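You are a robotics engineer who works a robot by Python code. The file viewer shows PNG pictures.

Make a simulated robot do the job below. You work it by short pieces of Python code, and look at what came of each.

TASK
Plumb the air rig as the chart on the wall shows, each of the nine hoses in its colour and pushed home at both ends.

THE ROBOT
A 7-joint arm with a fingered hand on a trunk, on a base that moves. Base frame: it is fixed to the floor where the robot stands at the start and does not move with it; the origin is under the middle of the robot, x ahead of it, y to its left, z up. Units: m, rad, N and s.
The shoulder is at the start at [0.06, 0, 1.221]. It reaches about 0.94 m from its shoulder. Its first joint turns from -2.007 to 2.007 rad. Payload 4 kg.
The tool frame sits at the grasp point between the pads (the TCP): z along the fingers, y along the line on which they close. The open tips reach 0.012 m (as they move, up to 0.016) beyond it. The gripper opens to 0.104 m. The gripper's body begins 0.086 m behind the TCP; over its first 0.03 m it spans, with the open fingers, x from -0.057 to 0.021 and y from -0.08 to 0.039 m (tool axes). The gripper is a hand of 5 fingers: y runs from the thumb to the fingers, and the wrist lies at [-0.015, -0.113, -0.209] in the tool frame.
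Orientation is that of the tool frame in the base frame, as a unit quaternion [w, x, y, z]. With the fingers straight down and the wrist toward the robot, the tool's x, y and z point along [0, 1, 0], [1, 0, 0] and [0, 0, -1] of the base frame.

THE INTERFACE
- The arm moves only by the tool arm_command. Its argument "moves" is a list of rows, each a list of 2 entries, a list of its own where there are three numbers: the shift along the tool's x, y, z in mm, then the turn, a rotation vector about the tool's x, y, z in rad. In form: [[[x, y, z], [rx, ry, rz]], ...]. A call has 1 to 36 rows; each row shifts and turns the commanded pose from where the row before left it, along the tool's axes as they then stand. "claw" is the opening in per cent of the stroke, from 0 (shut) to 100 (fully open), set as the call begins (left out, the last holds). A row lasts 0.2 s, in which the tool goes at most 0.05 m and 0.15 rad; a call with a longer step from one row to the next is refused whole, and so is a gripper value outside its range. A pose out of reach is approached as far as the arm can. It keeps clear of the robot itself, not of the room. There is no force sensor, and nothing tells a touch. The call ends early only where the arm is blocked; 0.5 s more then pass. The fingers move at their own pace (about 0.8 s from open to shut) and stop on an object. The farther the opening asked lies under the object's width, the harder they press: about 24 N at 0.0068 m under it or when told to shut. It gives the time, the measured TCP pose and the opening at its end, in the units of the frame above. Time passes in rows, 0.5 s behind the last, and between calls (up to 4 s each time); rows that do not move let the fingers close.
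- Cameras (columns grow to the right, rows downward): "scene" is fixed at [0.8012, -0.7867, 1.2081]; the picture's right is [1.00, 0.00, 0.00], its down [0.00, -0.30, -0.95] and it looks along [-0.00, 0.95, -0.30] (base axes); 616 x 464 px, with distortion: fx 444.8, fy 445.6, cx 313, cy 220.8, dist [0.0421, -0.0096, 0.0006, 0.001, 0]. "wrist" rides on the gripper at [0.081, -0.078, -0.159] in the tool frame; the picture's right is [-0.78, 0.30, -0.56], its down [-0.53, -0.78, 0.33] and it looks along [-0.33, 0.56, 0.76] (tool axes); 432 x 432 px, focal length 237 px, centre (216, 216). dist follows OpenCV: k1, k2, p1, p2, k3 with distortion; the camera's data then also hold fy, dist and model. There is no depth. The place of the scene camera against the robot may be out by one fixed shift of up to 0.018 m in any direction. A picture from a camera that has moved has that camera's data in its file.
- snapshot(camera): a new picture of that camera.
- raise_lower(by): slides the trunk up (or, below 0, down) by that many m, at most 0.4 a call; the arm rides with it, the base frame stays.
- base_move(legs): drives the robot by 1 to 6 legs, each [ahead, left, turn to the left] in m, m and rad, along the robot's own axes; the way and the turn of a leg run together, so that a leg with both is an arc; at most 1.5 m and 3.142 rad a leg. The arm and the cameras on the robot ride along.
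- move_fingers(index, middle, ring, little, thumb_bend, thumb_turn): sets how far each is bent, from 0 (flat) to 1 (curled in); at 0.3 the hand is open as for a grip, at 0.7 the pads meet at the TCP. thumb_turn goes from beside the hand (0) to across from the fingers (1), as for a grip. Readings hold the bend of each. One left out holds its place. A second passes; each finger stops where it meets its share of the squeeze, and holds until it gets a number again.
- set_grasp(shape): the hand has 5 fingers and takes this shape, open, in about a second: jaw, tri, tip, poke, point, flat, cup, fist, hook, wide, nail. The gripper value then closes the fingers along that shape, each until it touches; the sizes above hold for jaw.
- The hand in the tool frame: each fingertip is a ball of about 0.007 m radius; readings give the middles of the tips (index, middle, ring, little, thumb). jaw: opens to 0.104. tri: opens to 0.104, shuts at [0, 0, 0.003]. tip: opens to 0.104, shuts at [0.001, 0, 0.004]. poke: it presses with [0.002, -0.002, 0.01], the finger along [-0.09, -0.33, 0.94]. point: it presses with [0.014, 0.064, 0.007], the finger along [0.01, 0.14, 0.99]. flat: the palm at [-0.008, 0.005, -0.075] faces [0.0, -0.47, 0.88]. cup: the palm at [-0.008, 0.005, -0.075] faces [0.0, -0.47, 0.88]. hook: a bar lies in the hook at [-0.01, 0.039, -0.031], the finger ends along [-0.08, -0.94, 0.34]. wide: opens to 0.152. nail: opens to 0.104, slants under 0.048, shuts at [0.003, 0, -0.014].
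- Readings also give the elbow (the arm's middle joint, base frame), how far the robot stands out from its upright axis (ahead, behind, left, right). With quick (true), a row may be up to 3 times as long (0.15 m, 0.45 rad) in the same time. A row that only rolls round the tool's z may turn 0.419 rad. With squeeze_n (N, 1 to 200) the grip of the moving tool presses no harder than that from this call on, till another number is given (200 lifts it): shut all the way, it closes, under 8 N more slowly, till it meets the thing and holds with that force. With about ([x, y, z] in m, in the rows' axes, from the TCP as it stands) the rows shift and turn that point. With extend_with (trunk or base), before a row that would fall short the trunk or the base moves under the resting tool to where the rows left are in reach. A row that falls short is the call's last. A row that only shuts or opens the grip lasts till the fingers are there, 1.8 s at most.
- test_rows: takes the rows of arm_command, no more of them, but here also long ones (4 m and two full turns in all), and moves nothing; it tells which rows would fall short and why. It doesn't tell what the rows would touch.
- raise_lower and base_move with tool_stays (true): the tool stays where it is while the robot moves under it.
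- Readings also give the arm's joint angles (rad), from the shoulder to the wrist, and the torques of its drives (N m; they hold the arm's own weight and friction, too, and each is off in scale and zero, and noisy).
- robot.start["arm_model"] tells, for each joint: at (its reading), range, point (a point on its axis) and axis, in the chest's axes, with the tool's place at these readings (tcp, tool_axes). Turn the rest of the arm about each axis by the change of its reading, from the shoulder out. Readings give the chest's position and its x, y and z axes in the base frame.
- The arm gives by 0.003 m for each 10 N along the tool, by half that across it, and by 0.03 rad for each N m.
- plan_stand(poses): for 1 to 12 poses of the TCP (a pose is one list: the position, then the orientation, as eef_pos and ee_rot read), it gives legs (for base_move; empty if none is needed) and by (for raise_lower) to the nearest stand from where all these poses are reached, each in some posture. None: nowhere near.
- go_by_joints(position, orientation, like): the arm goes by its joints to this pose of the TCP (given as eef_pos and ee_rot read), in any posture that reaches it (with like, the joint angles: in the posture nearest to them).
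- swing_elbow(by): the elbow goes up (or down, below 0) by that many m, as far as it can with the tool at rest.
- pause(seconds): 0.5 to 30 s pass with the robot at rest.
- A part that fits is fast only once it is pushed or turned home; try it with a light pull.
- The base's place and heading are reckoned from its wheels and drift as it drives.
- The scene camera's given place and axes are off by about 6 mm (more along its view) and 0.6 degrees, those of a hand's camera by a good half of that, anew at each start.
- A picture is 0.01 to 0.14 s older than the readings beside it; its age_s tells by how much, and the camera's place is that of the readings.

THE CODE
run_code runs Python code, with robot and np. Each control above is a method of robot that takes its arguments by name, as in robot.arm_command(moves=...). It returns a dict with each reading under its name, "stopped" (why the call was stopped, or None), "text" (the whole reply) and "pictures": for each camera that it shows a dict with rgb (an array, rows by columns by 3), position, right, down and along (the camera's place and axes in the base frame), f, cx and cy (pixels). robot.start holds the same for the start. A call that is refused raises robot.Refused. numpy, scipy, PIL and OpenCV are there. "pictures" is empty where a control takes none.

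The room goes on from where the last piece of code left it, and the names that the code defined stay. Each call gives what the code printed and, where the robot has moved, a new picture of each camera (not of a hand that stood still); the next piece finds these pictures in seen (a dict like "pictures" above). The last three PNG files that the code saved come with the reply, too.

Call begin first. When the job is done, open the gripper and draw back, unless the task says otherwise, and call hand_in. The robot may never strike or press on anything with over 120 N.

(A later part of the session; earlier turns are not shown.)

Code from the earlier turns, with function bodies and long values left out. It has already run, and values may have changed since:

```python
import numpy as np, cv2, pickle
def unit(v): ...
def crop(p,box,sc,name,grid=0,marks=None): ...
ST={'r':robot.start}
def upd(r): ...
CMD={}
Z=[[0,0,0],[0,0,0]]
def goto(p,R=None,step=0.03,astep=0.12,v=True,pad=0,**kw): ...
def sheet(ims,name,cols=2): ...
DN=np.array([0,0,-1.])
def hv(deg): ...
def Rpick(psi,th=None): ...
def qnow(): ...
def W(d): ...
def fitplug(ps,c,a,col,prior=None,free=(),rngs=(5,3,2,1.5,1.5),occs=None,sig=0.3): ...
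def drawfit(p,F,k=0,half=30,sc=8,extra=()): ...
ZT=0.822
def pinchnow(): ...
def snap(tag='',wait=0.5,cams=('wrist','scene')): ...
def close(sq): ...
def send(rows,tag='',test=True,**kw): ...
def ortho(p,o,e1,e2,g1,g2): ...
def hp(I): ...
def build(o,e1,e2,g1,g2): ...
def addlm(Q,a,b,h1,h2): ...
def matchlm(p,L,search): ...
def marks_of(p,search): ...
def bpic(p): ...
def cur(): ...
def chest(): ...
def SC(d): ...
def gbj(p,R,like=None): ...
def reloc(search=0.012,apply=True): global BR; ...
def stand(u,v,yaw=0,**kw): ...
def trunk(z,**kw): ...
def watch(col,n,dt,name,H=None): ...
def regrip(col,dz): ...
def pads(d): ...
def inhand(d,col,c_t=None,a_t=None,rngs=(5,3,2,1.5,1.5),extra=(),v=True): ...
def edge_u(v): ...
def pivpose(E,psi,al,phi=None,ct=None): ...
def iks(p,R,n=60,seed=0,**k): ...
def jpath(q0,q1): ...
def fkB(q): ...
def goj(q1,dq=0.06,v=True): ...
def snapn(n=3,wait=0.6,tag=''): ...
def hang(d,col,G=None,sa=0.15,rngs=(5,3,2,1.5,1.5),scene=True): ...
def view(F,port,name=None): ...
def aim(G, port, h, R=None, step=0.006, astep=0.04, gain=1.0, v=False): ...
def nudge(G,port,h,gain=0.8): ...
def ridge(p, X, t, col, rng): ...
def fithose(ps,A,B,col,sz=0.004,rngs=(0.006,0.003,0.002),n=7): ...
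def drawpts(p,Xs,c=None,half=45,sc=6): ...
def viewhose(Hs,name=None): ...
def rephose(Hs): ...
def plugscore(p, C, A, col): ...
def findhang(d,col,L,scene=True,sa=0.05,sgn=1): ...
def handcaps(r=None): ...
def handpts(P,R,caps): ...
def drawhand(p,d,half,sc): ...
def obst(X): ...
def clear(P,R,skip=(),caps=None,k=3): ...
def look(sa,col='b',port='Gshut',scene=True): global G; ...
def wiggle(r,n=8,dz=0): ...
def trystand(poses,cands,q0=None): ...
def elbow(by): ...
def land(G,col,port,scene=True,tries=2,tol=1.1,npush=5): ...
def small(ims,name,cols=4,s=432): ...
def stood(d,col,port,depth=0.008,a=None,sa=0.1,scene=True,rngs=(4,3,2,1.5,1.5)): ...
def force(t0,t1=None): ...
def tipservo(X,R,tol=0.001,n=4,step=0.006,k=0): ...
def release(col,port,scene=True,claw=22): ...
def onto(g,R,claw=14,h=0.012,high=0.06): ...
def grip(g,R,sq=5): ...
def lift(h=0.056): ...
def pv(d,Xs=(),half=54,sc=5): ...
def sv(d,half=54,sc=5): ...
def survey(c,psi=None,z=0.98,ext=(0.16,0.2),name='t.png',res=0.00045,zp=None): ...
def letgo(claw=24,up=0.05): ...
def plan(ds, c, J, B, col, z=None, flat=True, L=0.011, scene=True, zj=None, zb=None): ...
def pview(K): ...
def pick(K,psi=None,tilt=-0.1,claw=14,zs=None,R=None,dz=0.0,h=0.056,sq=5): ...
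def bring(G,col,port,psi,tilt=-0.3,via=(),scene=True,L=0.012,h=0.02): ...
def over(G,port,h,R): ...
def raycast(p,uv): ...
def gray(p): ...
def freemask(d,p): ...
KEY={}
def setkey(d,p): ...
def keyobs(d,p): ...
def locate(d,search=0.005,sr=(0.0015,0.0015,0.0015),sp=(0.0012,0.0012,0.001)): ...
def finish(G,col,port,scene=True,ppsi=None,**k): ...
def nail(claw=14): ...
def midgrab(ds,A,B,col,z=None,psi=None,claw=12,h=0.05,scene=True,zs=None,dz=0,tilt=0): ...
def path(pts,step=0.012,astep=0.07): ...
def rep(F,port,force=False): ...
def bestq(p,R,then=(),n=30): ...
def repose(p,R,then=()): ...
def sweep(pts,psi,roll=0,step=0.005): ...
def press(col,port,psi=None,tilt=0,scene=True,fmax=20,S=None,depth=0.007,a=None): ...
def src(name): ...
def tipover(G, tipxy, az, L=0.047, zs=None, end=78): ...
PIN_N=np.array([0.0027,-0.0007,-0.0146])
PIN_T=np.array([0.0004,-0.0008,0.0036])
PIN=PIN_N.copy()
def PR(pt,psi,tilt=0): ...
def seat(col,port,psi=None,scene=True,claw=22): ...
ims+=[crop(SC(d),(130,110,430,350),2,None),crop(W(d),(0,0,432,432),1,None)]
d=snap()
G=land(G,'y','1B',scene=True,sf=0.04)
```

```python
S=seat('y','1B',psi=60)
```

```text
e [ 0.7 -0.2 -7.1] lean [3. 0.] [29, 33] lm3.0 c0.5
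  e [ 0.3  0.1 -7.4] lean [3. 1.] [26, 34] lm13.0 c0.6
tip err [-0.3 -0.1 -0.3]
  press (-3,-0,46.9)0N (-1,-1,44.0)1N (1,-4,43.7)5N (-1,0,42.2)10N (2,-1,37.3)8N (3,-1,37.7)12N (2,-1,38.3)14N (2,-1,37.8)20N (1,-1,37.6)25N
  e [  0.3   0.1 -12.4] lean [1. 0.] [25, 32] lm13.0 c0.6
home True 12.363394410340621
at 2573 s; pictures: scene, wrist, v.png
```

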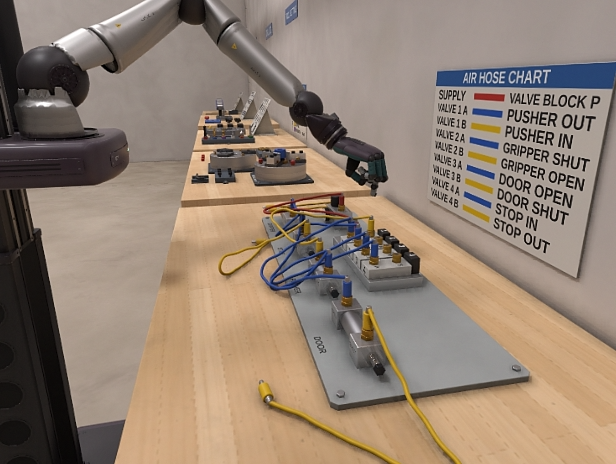

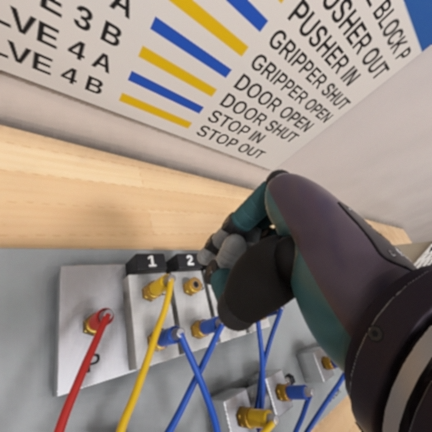

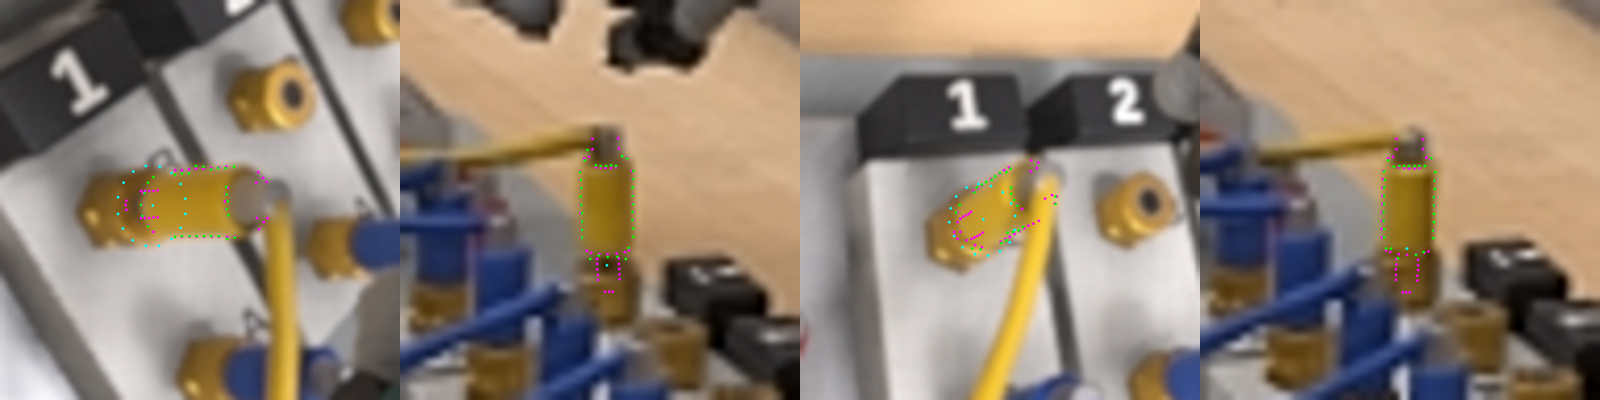

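```python
goto(CMD['p']+[0,0,0.06],step=0.015,v=False);goto([0.80,0.0,1.1],Rpick(70,0),v=False);nail(11)
stand(0.14,0.05);KEY.clear();goto([0.76,-0.02,1.05],Rpick(70,0),v=False);d=reloc()
da=survey([0.68,0.0],70,z=1.06,ext=(0.22,0.28),res=0.0005,name='t.png',zp=0.85)
crop(SC(da),(190,180,390,320),6,'b.png')
```

```text
stand [0.1423 0.0488 1.2253] tool [0.6744 0.0277 1.1294]
reloc [ 0.1 -0.  -3.2  0.4  2.2 -0.4] 12.0 res 0.06
q [-0.3   0.48 -0.49  2.03  0.75  0.07 -0.45]
at 2586 s; pictures: scene, wrist, t.png, b.png
```

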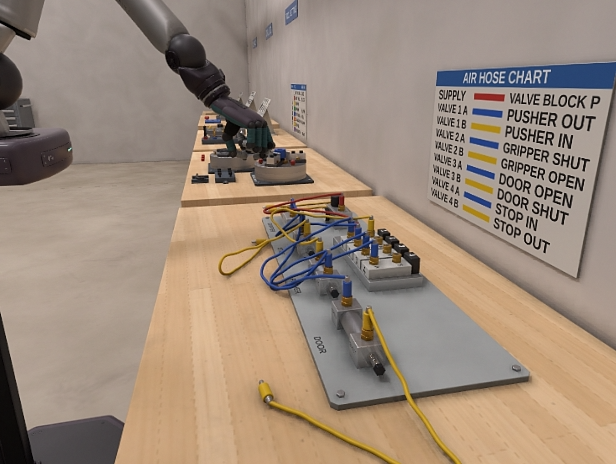

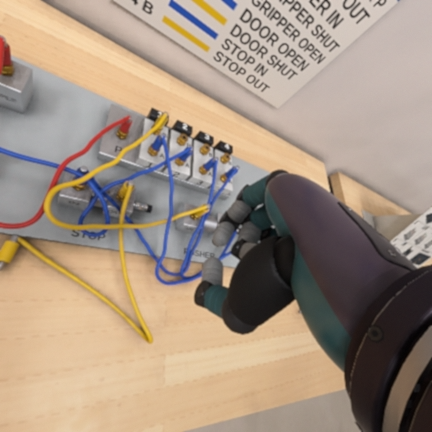

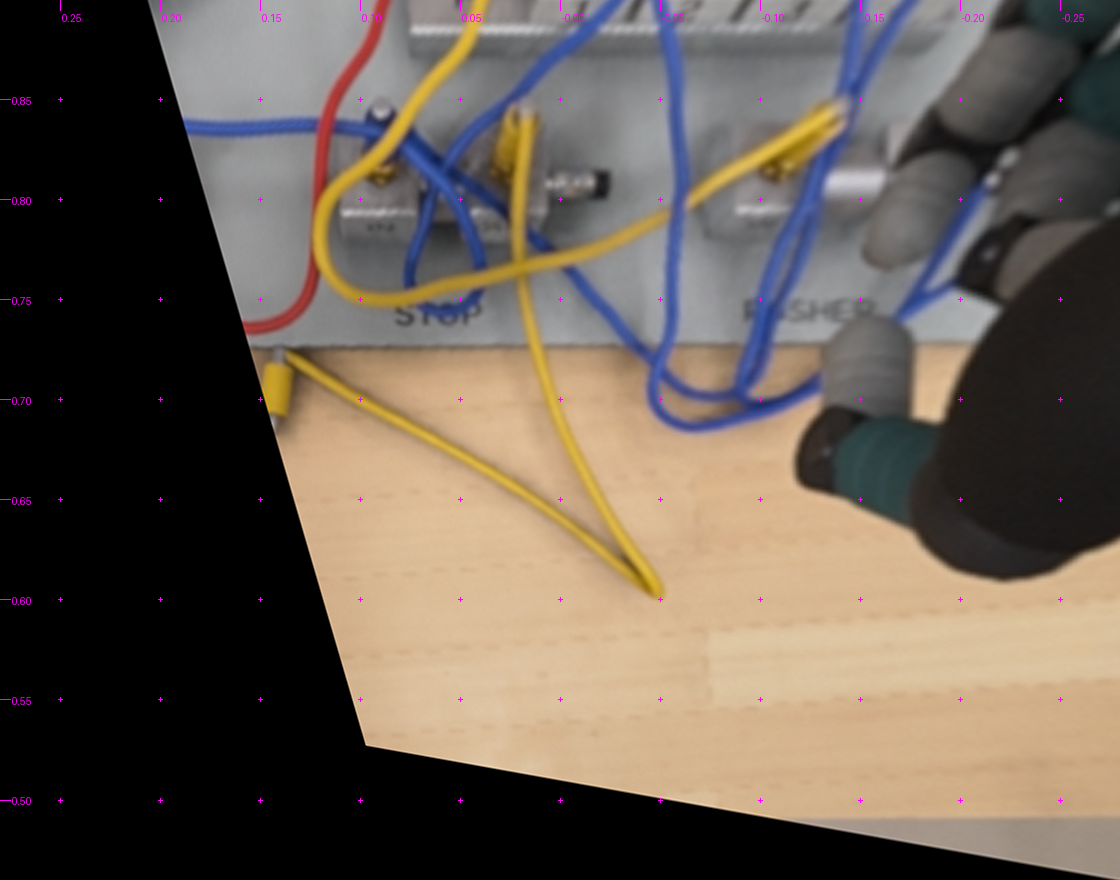

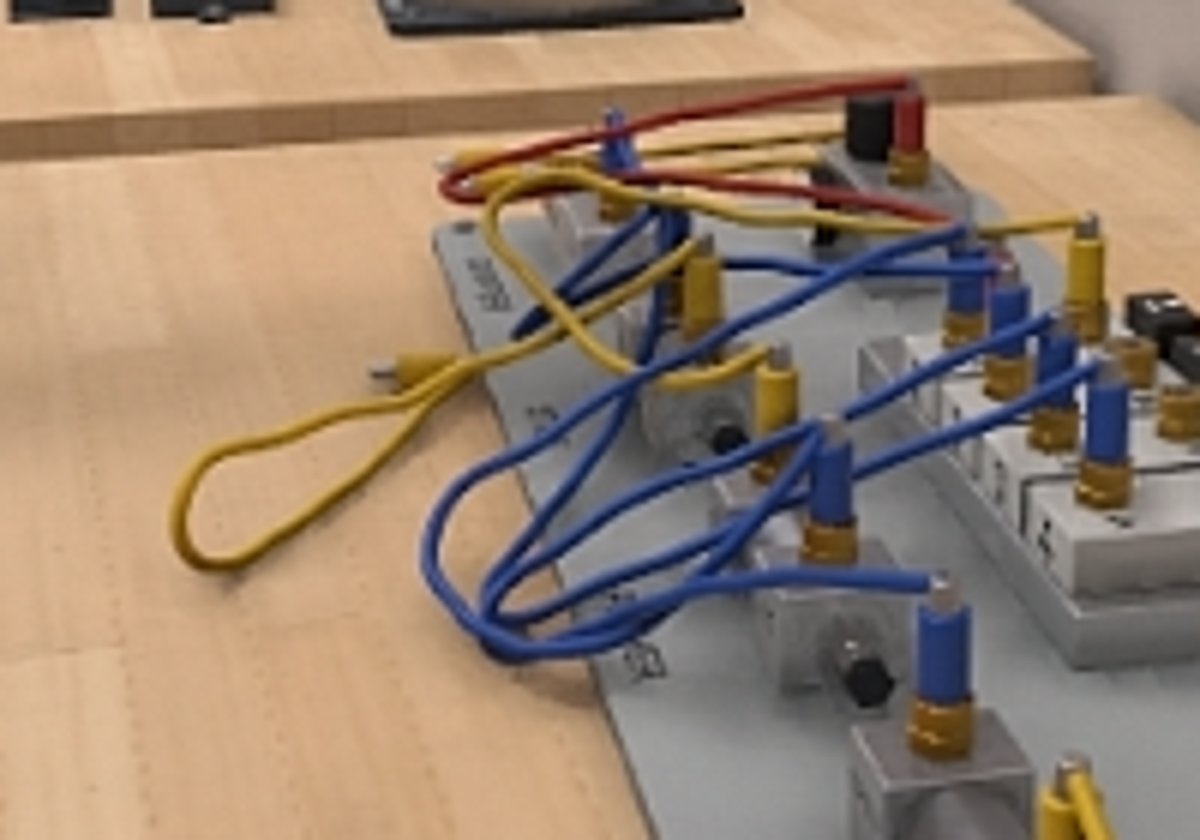

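```python
def tipmode(on,claw=11):
    global PIN
    if on: upd(robot.set_grasp(shape='tip'));send([Z]*4,claw=claw);PIN=PIN_T.copy()
    else: nail(claw);PIN=PIN_N.copy()
tipmode(True,10)
d1=survey([0.67,0.085],58,z=0.96,ext=(0.1,0.14),res=0.0003,name='t.png')
```

```text
q [-0.72  0.83 -0.64  2.02  1.06 -0.05 -0.15]
at 2592 s; pictures: scene, wrist, t.png
```

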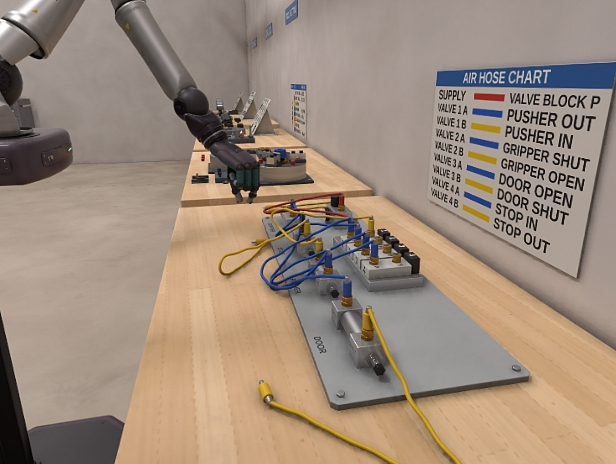

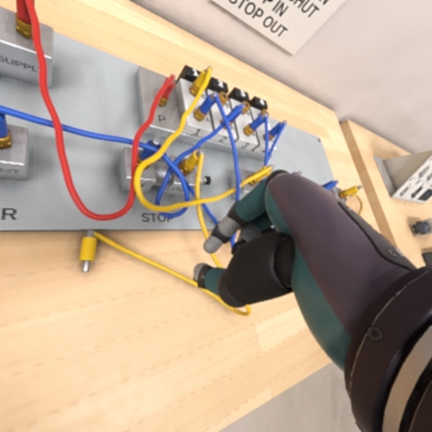

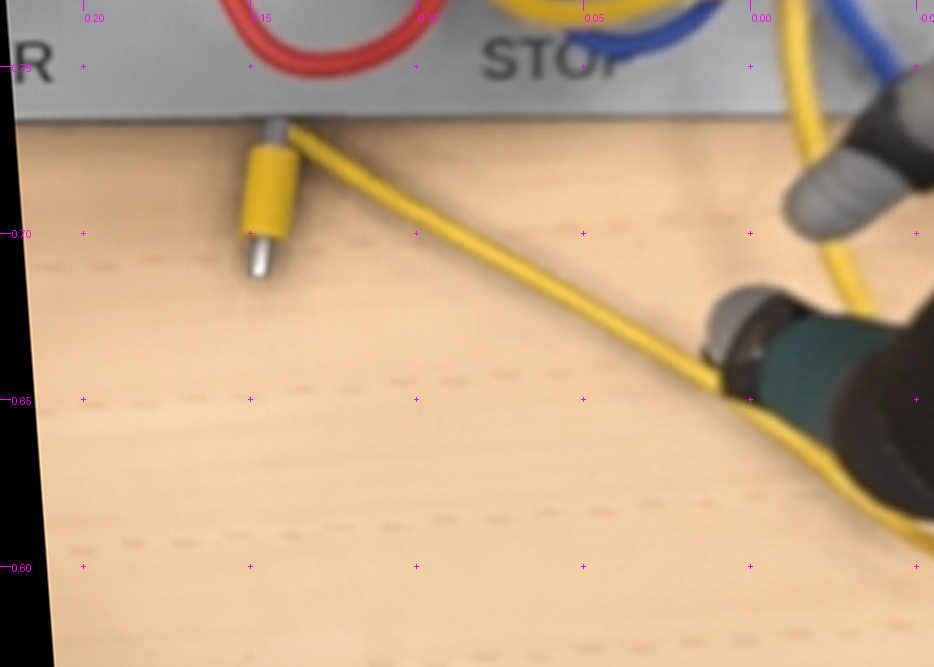

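```python
Hs=fithose([W(d1),W(da),SC(d1)],[0.698,0.087,0.829],[0.685,0.063,0.829],'y',sz=0.005);rephose(Hs);g0=(Hs['A']+Hs['B'])/2;t=unit(Hs['A']-Hs['B'])
R=Rpick(60,0);onto(g0,R,claw=11,h=0.016);d=snap()
H2=fithose([W(d)]+Hs['ps'],g0+0.012*t,g0-0.012*t,'y',sz=0.003,rngs=(0.003,0.002));rephose(H2);g=(H2['A']+H2['B'])/2
ims=[pv(d,[g])];g[2]=max(g[2]-0.001,0.8282)
grip(g,R,sq=6);d=snap();ims+=[pv(d)]
lift(0.03);d=snap();ims+=[pv(d,half=108,sc=3),sv(d,half=90,sc=3)]
small(ims,'v.png',4,400)
```

```text
hose mid [0.6925 0.0745 0.8258] h 3.8 psi(to plug) 62.0 rise 2.0 [7, 7, 7] cost 1.98
hose mid [0.6916 0.075  0.8245] h 2.5 psi(to plug) 63.3 rise 0.0 [5, 3, 7, 7] cost 1.06
pinch err [0.  0.6 1.7] q [-0.34  1.12 -0.21  1.82  0.84 -0.37 -0.05]
closed 0.0003 [0.0014, 0.005, 0.0055] [-0.0002, -0.0071, 0.0041]
at 2603 s; pictures: scene, wrist, v.png
```

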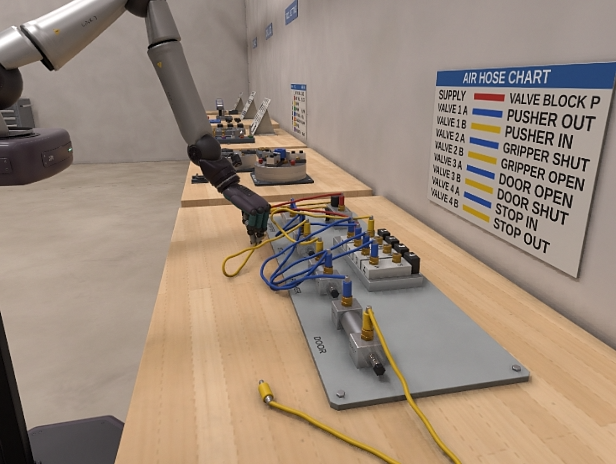

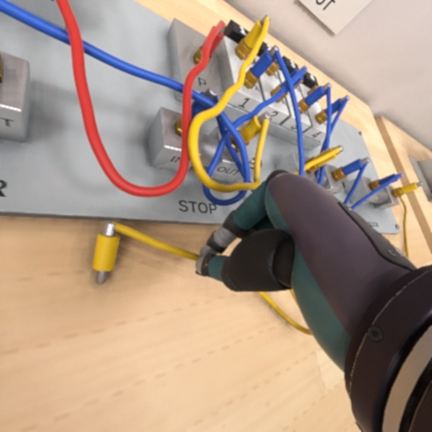

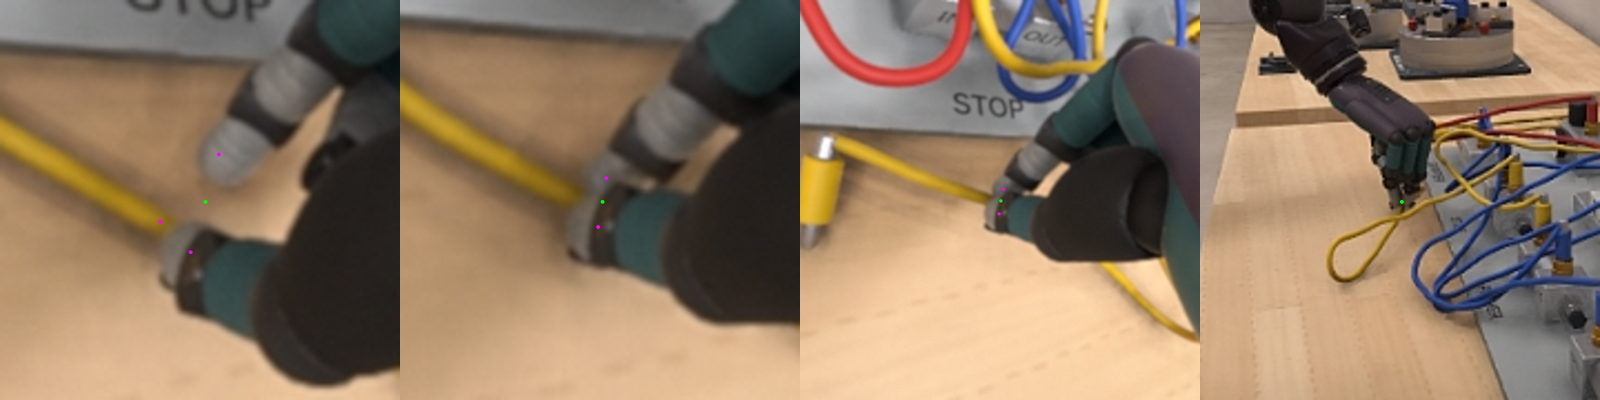

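```python
path([((0.675,0.08,0.882),68),((0.635,0.10,0.89),82)],step=0.007);d=snap(wait=1.5)
pn=pinchnow();c0=pn+0.075*hv(82)+[0,0,-0.03]
best=None
P,R=d['tool'];gg=np.arange(-0.04,0.0401,0.002);O=np.stack(np.meshgrid(gg,gg,gg),-1).reshape(-1,3)+c0;r=np.linalg.norm(O+[0,0,0.022]-pn,axis=1);O=O[np.abs(r-0.077)<0.008]
sc=plugscore(W(d),O,np.tile(DN,(len(O),1)),'y');c=O[sc.argmax()];print(c,sc.max())
F=fitplug([W(d)],c,DN,'y',prior=lambda c_,a_:np.r_[a_[:2]/0.1,(np.linalg.norm(c_-0.022*a_-pn)-0.077)/0.003]);print(F['tip'],F['a'],F['n'],F['cost'])
small([drawfit(W(d),F,0,half=60,sc=4),sv(d,half=90,sc=3)],'v.png',2,540)
```

```text
[0.6364 0.1752 0.8322] 0.89336395
[0.6381 0.1754 0.8158] [ 0.0348  0.0329 -0.9989] [26] 0.3913394609881372
at 2608 s; pictures: scene, wrist, v.png
```

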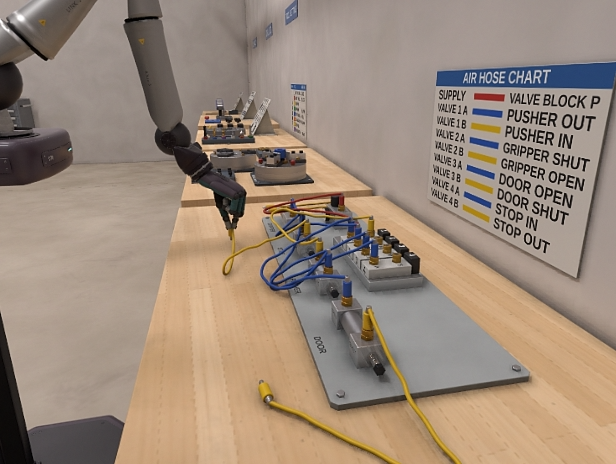

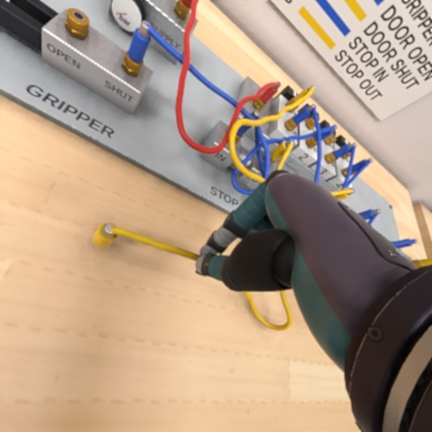

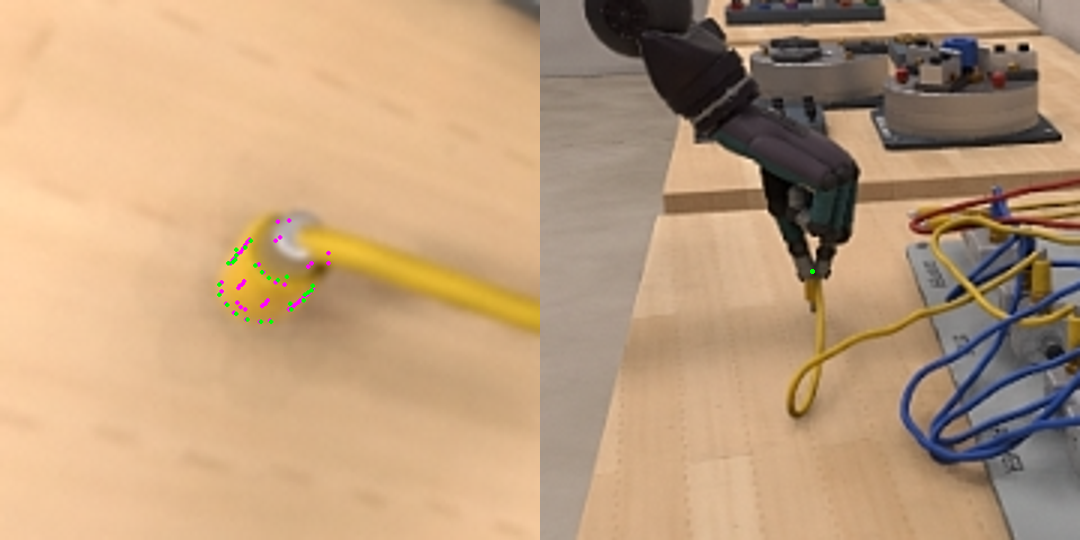

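```python
G={'tip':np.array([0.636,0.176,0.832])}
tipover(G,(0.665,0.19),25,end=76);goto(CMD['p']+[0,0,0.834-pinchnow()[2]],step=0.004,v=False);d=snap();ims=[crop(W(d),(0,0,432,432),1,None)]
letgo(claw=24,up=0.06);tipmode(False)
d1=survey([0.635,0.155],80,z=0.92,ext=(0.11,0.13),res=0.0003,name='t.png');sheet(ims,'v.png')
```

```text
pinch [0.6254 0.095  0.8449]
q [-0.38  0.8  -0.11  2.1   0.58 -0.4  -0.1 ]
at 2628 s; pictures: scene, wrist, t.png, v.png
```

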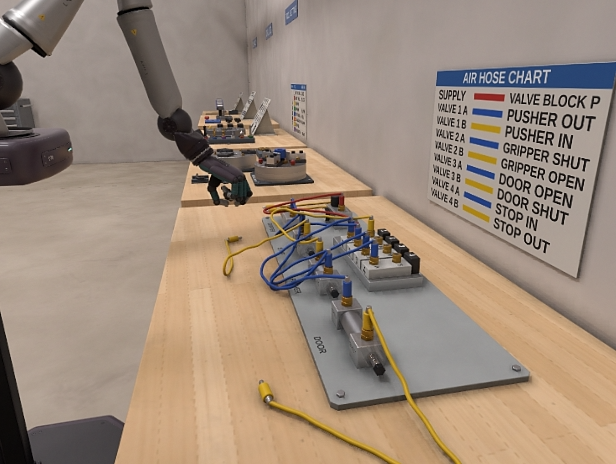

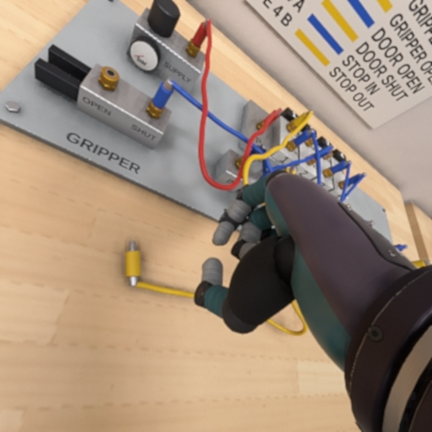

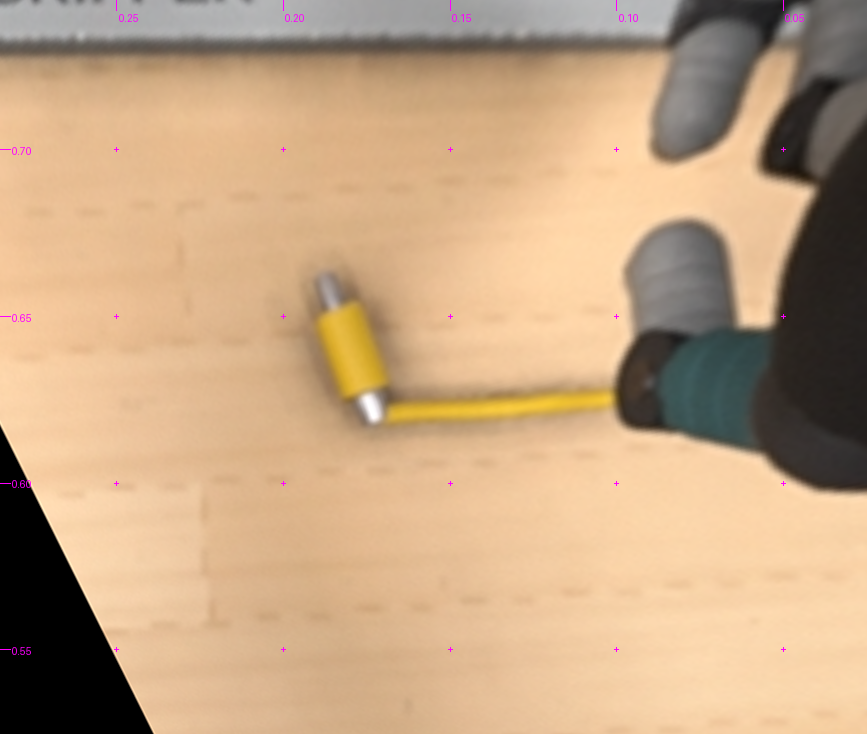

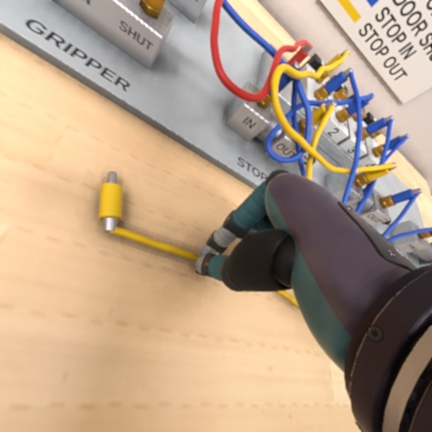

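```python
K=plan([d1],(0.64,0.1797),(0.62,0.1725),(0.622,0.14),'y',scene=False,L=0.0115)
K['g'][2]=ZT+0.0056
G=pick(K,psi=86,claw=11,tilt=-0.1)
small(pview(K)+G['ims'],'v.png',5,360)
```

```text
plug [0.6396 0.1794 0.8292] [0.95 0.32 0.01] [39] 0.47 | g [0.6215 0.1611 0.8282] psi 94 [7] 0.18
shift [-0.3  1.  -0. ] [41] 0.40
pinch err [ 0.5 -0.2  0.4] q [-0.44  1.13 -0.08  1.98  0.54 -0.6  -0.08]
closed 0.0028 [0.0046, 0.0067, -0.0137] [0.0025, -0.0101, -0.015]
hang 1.2 [ 12.7   0.3 -11.8] [ 0.13 -0.04 -0.99] [31, 10] 0.53 tips [0.0046, 0.0067, -0.0137] [0.0025, -0.0101, -0.015]
at 2642 s; pictures: scene, wrist, v.png
```

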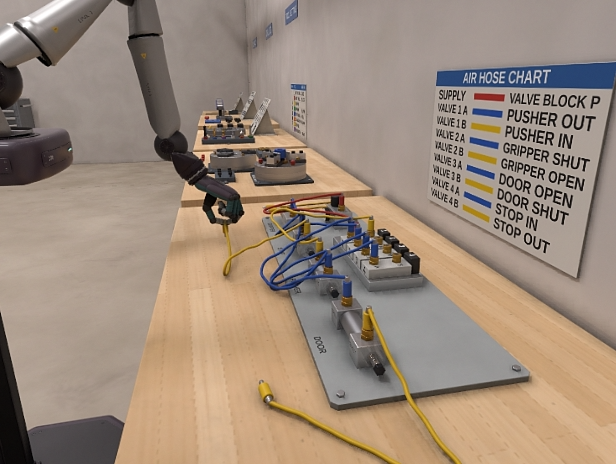

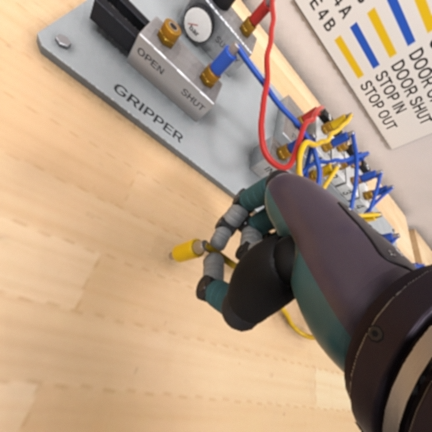

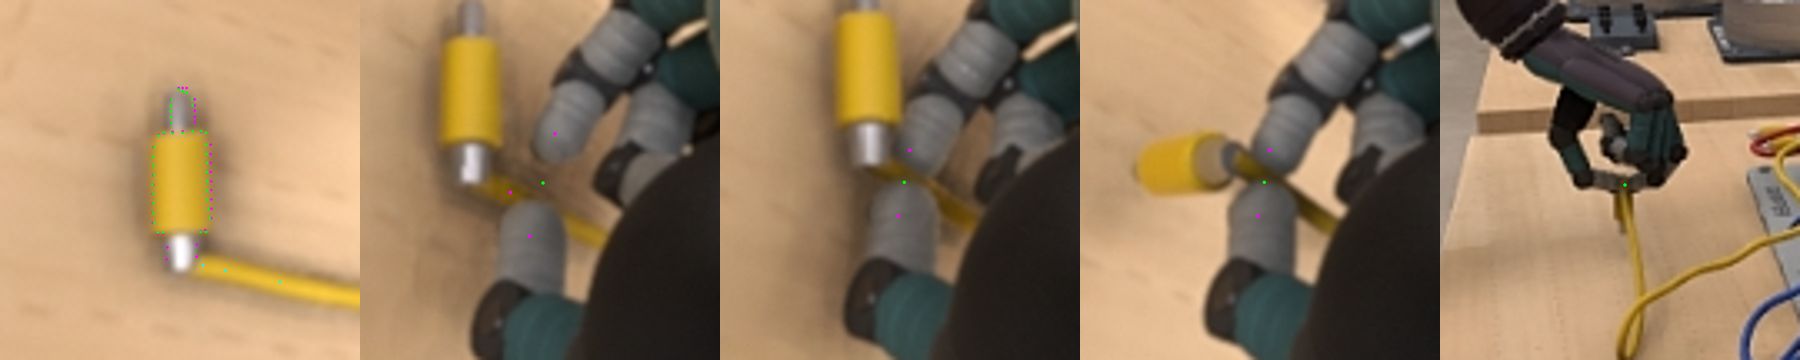

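```python
path([((0.635,0.13,0.97),80),((0.68,0.06,1.05),60),((0.74,-0.02,1.08),40)],step=0.012);d=snap();ims=[crop(SC(d),(130,110,430,350),2,None)]
stand(0.27,-0.12,tool_stays=True);KEY.clear();print(qnow().round(2))
path([((0.81,-0.1,1.06),30)]);d=reloc();ims+=[crop(SC(d),(130,110,430,350),2,None),crop(W(d),(0,0,432,432),1,None)]
sheet(ims,'v.png',3);print(qnow().round(2),ST['r']['fingertips'][0],ST['r']['fingertips'][4])
```

```text
stand [ 0.2682 -0.1217  1.2253] tool [ 0.7395 -0.0226  1.0631]
[-1.49  1.13 -1.44  2.02  0.83  0.72  0.65]
reloc [ 0.1  0.1  1.1  0.2 -1.6 -0.4] 3.0 res 0.05
[-1.15  1.2  -1.36  1.84  0.84  0.72  0.68] [0.0046, 0.0067, -0.0137] [0.0025, -0.0101, -0.015]
at 2664 s; pictures: scene, wrist, v.png
```

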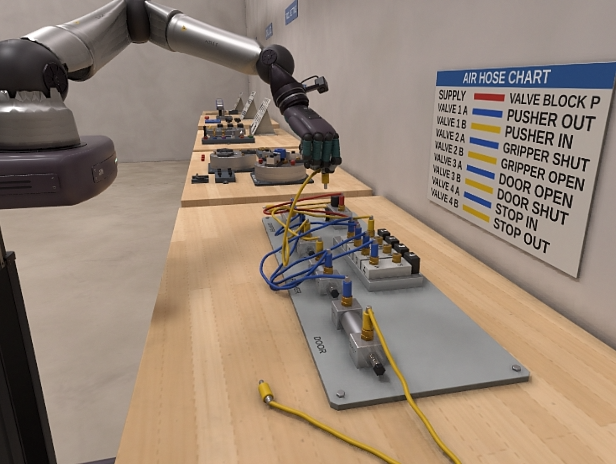

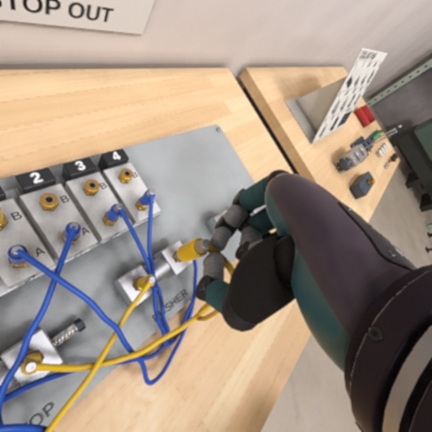

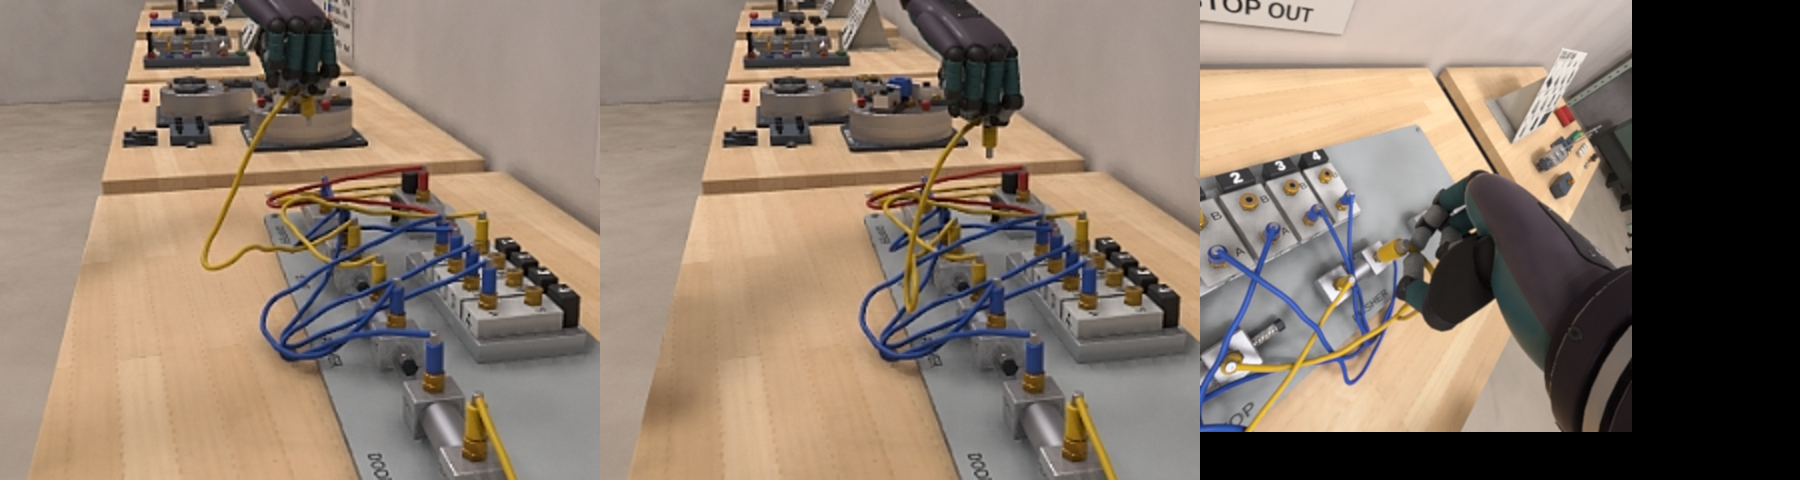

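```python
d=snap();G=findhang(d,'y',0.012,scene=True);print(G['score'],G['top_t']*1000,G['a'],G['n'])
G=bring(G,'y','4B',25,tilt=-0.3,L=0.012,via=[((0.89,-0.15,1.03),27)])
small(view(G,'4B')+[sv(G['d'],half=90,sc=3)],'v.png',3,540)
```

```text
1.1121798495900839 [ 14.6295  -2.4014 -19.7269] [ 0.0229 -0.0118 -0.9997] [24, 23]
clear [(15.9, 'plug4A'), (21.0, 'plug3A'), (21.3, 'sol')]
  e [ 0.5 -4.5 21. ] lean [-1. -2.] [34, 28] lm2.0 c0.4
q [-0.6   1.56 -1.3   1.02  0.7   1.11  0.9 ] score 1.35
at 2674 s; pictures: scene, wrist, v.png
```

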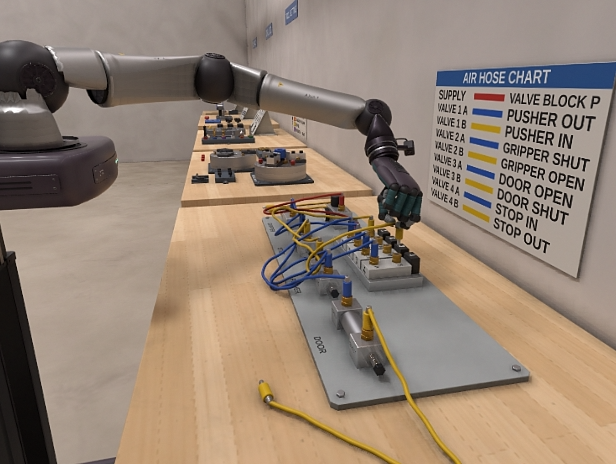

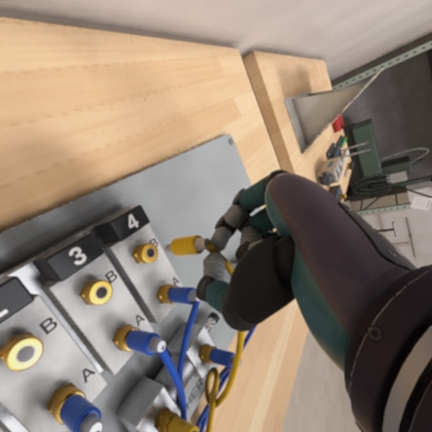

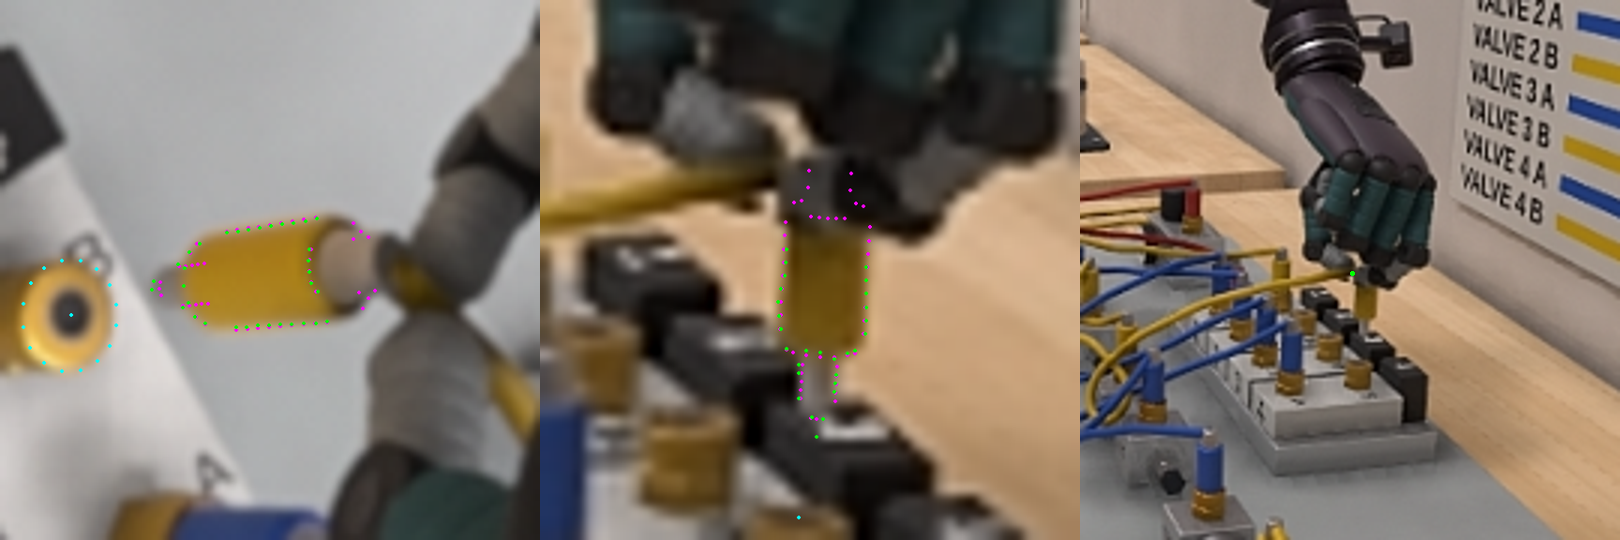

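```python
G=land(G,'y','4B',scene=True,sf=0.04);print('landed',G['ok']);small(G['ims'][-4:],'v.png',4,400)
```

```text
e [ 0.9 -0.4  8.1] lean [1. 1.] [37, 30] lm2.6 c0.5
  e [-0.6  1.   2.6] lean [0. 1.] [30, 28] lm1.6 c0.4
  e [0.3 0.2 4.1] lean [1. 1.] [32, 29] lm1.6 c0.5
  e [-0.3 -0.6 -3.6] lean [-1. -2.] [28, 17] lm1.6 c0.5
  e [ 0.  -0.2 -3.8] lean [-0.  1.] [29, 14] lm1.5 c0.3
  e [ 0.5  0.4 -4. ] lean [2. 1.] [27, 14] lm1.6 c0.4
  e [ 0.7  0.4 -4.8] lean [4. 2.] [29, 11] lm1.6 c0.3
  e [ 0.3  0.3 -7.2] lean [0. 2.] [28, 10] lm1.5 c0.4
landed True
at 2686 s; pictures: scene, wrist, v.png
```

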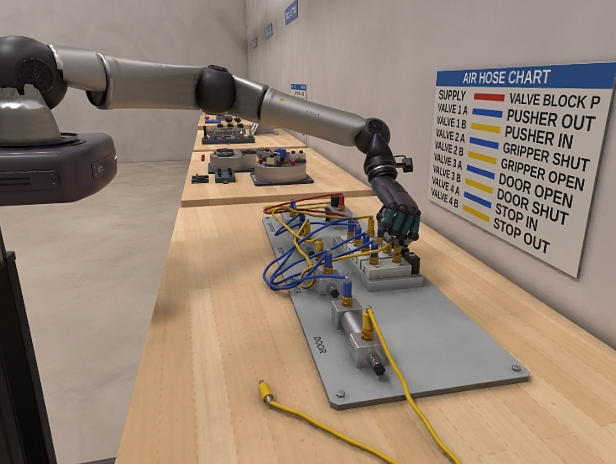

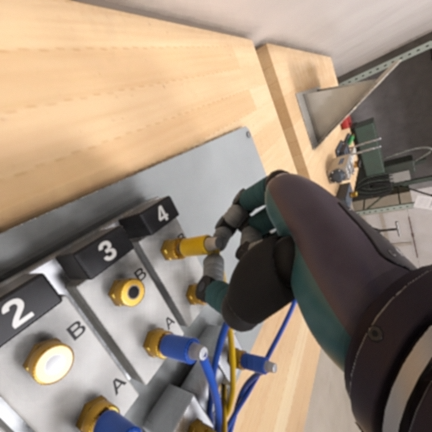

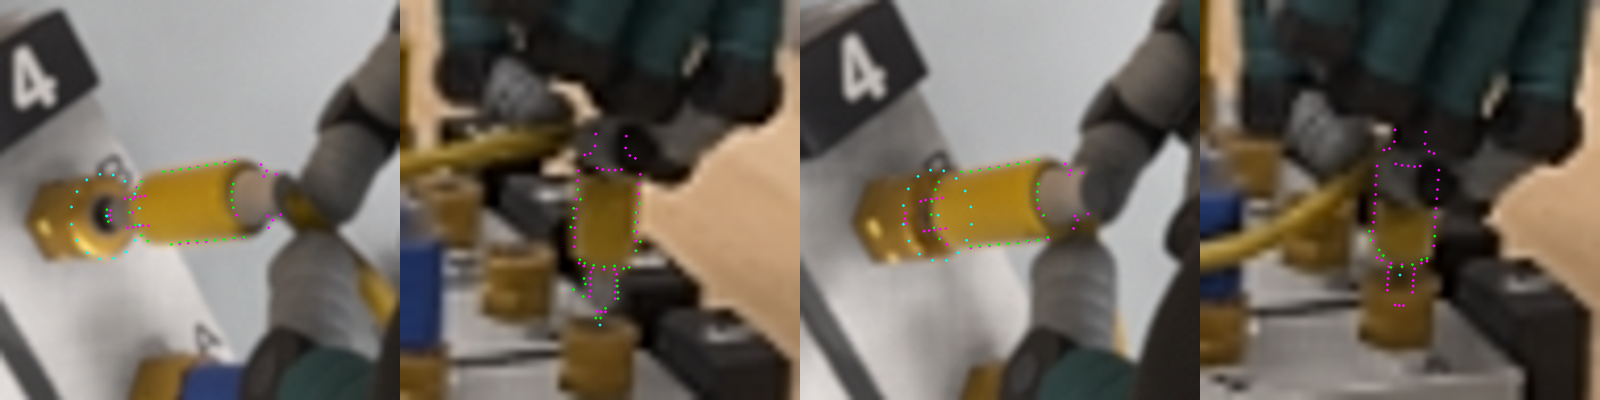

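```python
S=seat('y','4B',psi=60)
```

```text
e [ 0.2 -0.1 -6.7] lean [-1.  0.] [27, 26] lm1.6 c0.7
  e [ 0.   0.4 -6.8] lean [-1.  1.] [30, 23] lm9.0 c0.7
tip err [0.3 1.  0.9]
  press (-0,-0,47.2)3N (1,-0,46.2)7N (2,-1,44.5)11N (2,-1,41.3)9N (-1,1,40.3)11N (1,-0,38.5)19N (-0,-1,37.9)20N
  e [ -0.7   0.2 -12.4] lean [-2.  0.] [28, 26] lm10.0 c0.7
home True 12.430900298079472
at 2713 s; pictures: scene, wrist, v.png
```

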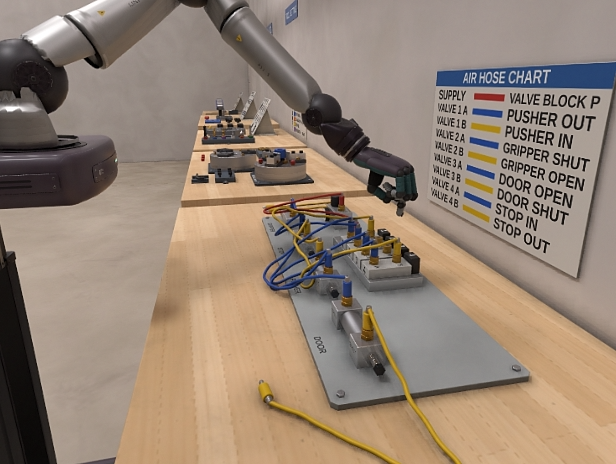

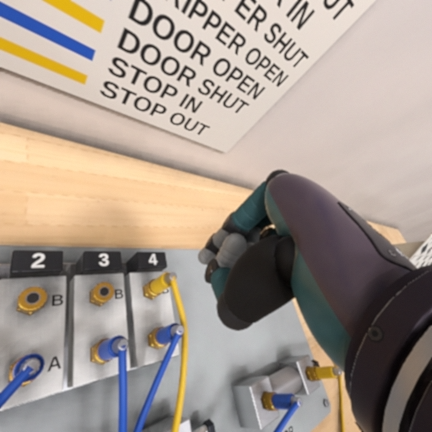

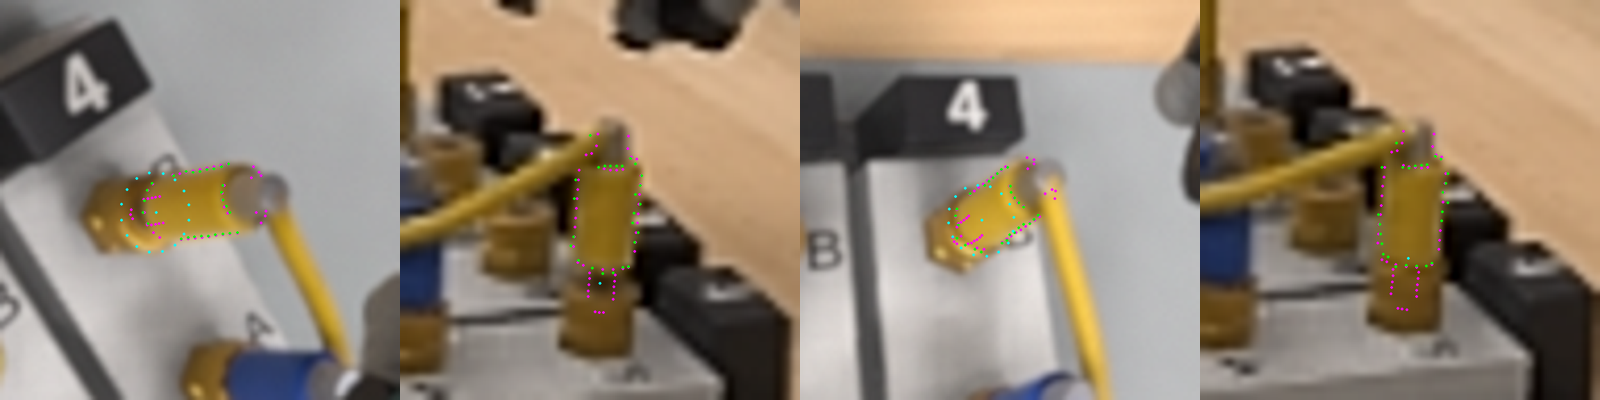

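```python
goto(CMD['p']+[0,0,0.06],step=0.015,v=False);goto([0.80,-0.1,1.12],Rpick(85,0),v=False);nail(11)
stand(0.25,0.28);KEY.clear();goto([0.80,0.16,1.04],Rpick(95,0),v=False);d=reloc()
da=survey([0.86,0.40],120,z=1.04,ext=(0.24,0.2),res=0.0005,name='t.png')
```

```text
stand [0.2515 0.2865 1.2256] tool [0.7829 0.3103 1.1486]
reloc [ 0.9  0.8 -5.   0.1 -8.6 -0.8] 12.0 res 0.07
q [-0.21  0.68 -0.17  1.67  1.12  0.38 -1.38]
at 2730 s; pictures: scene, wrist, t.png
```

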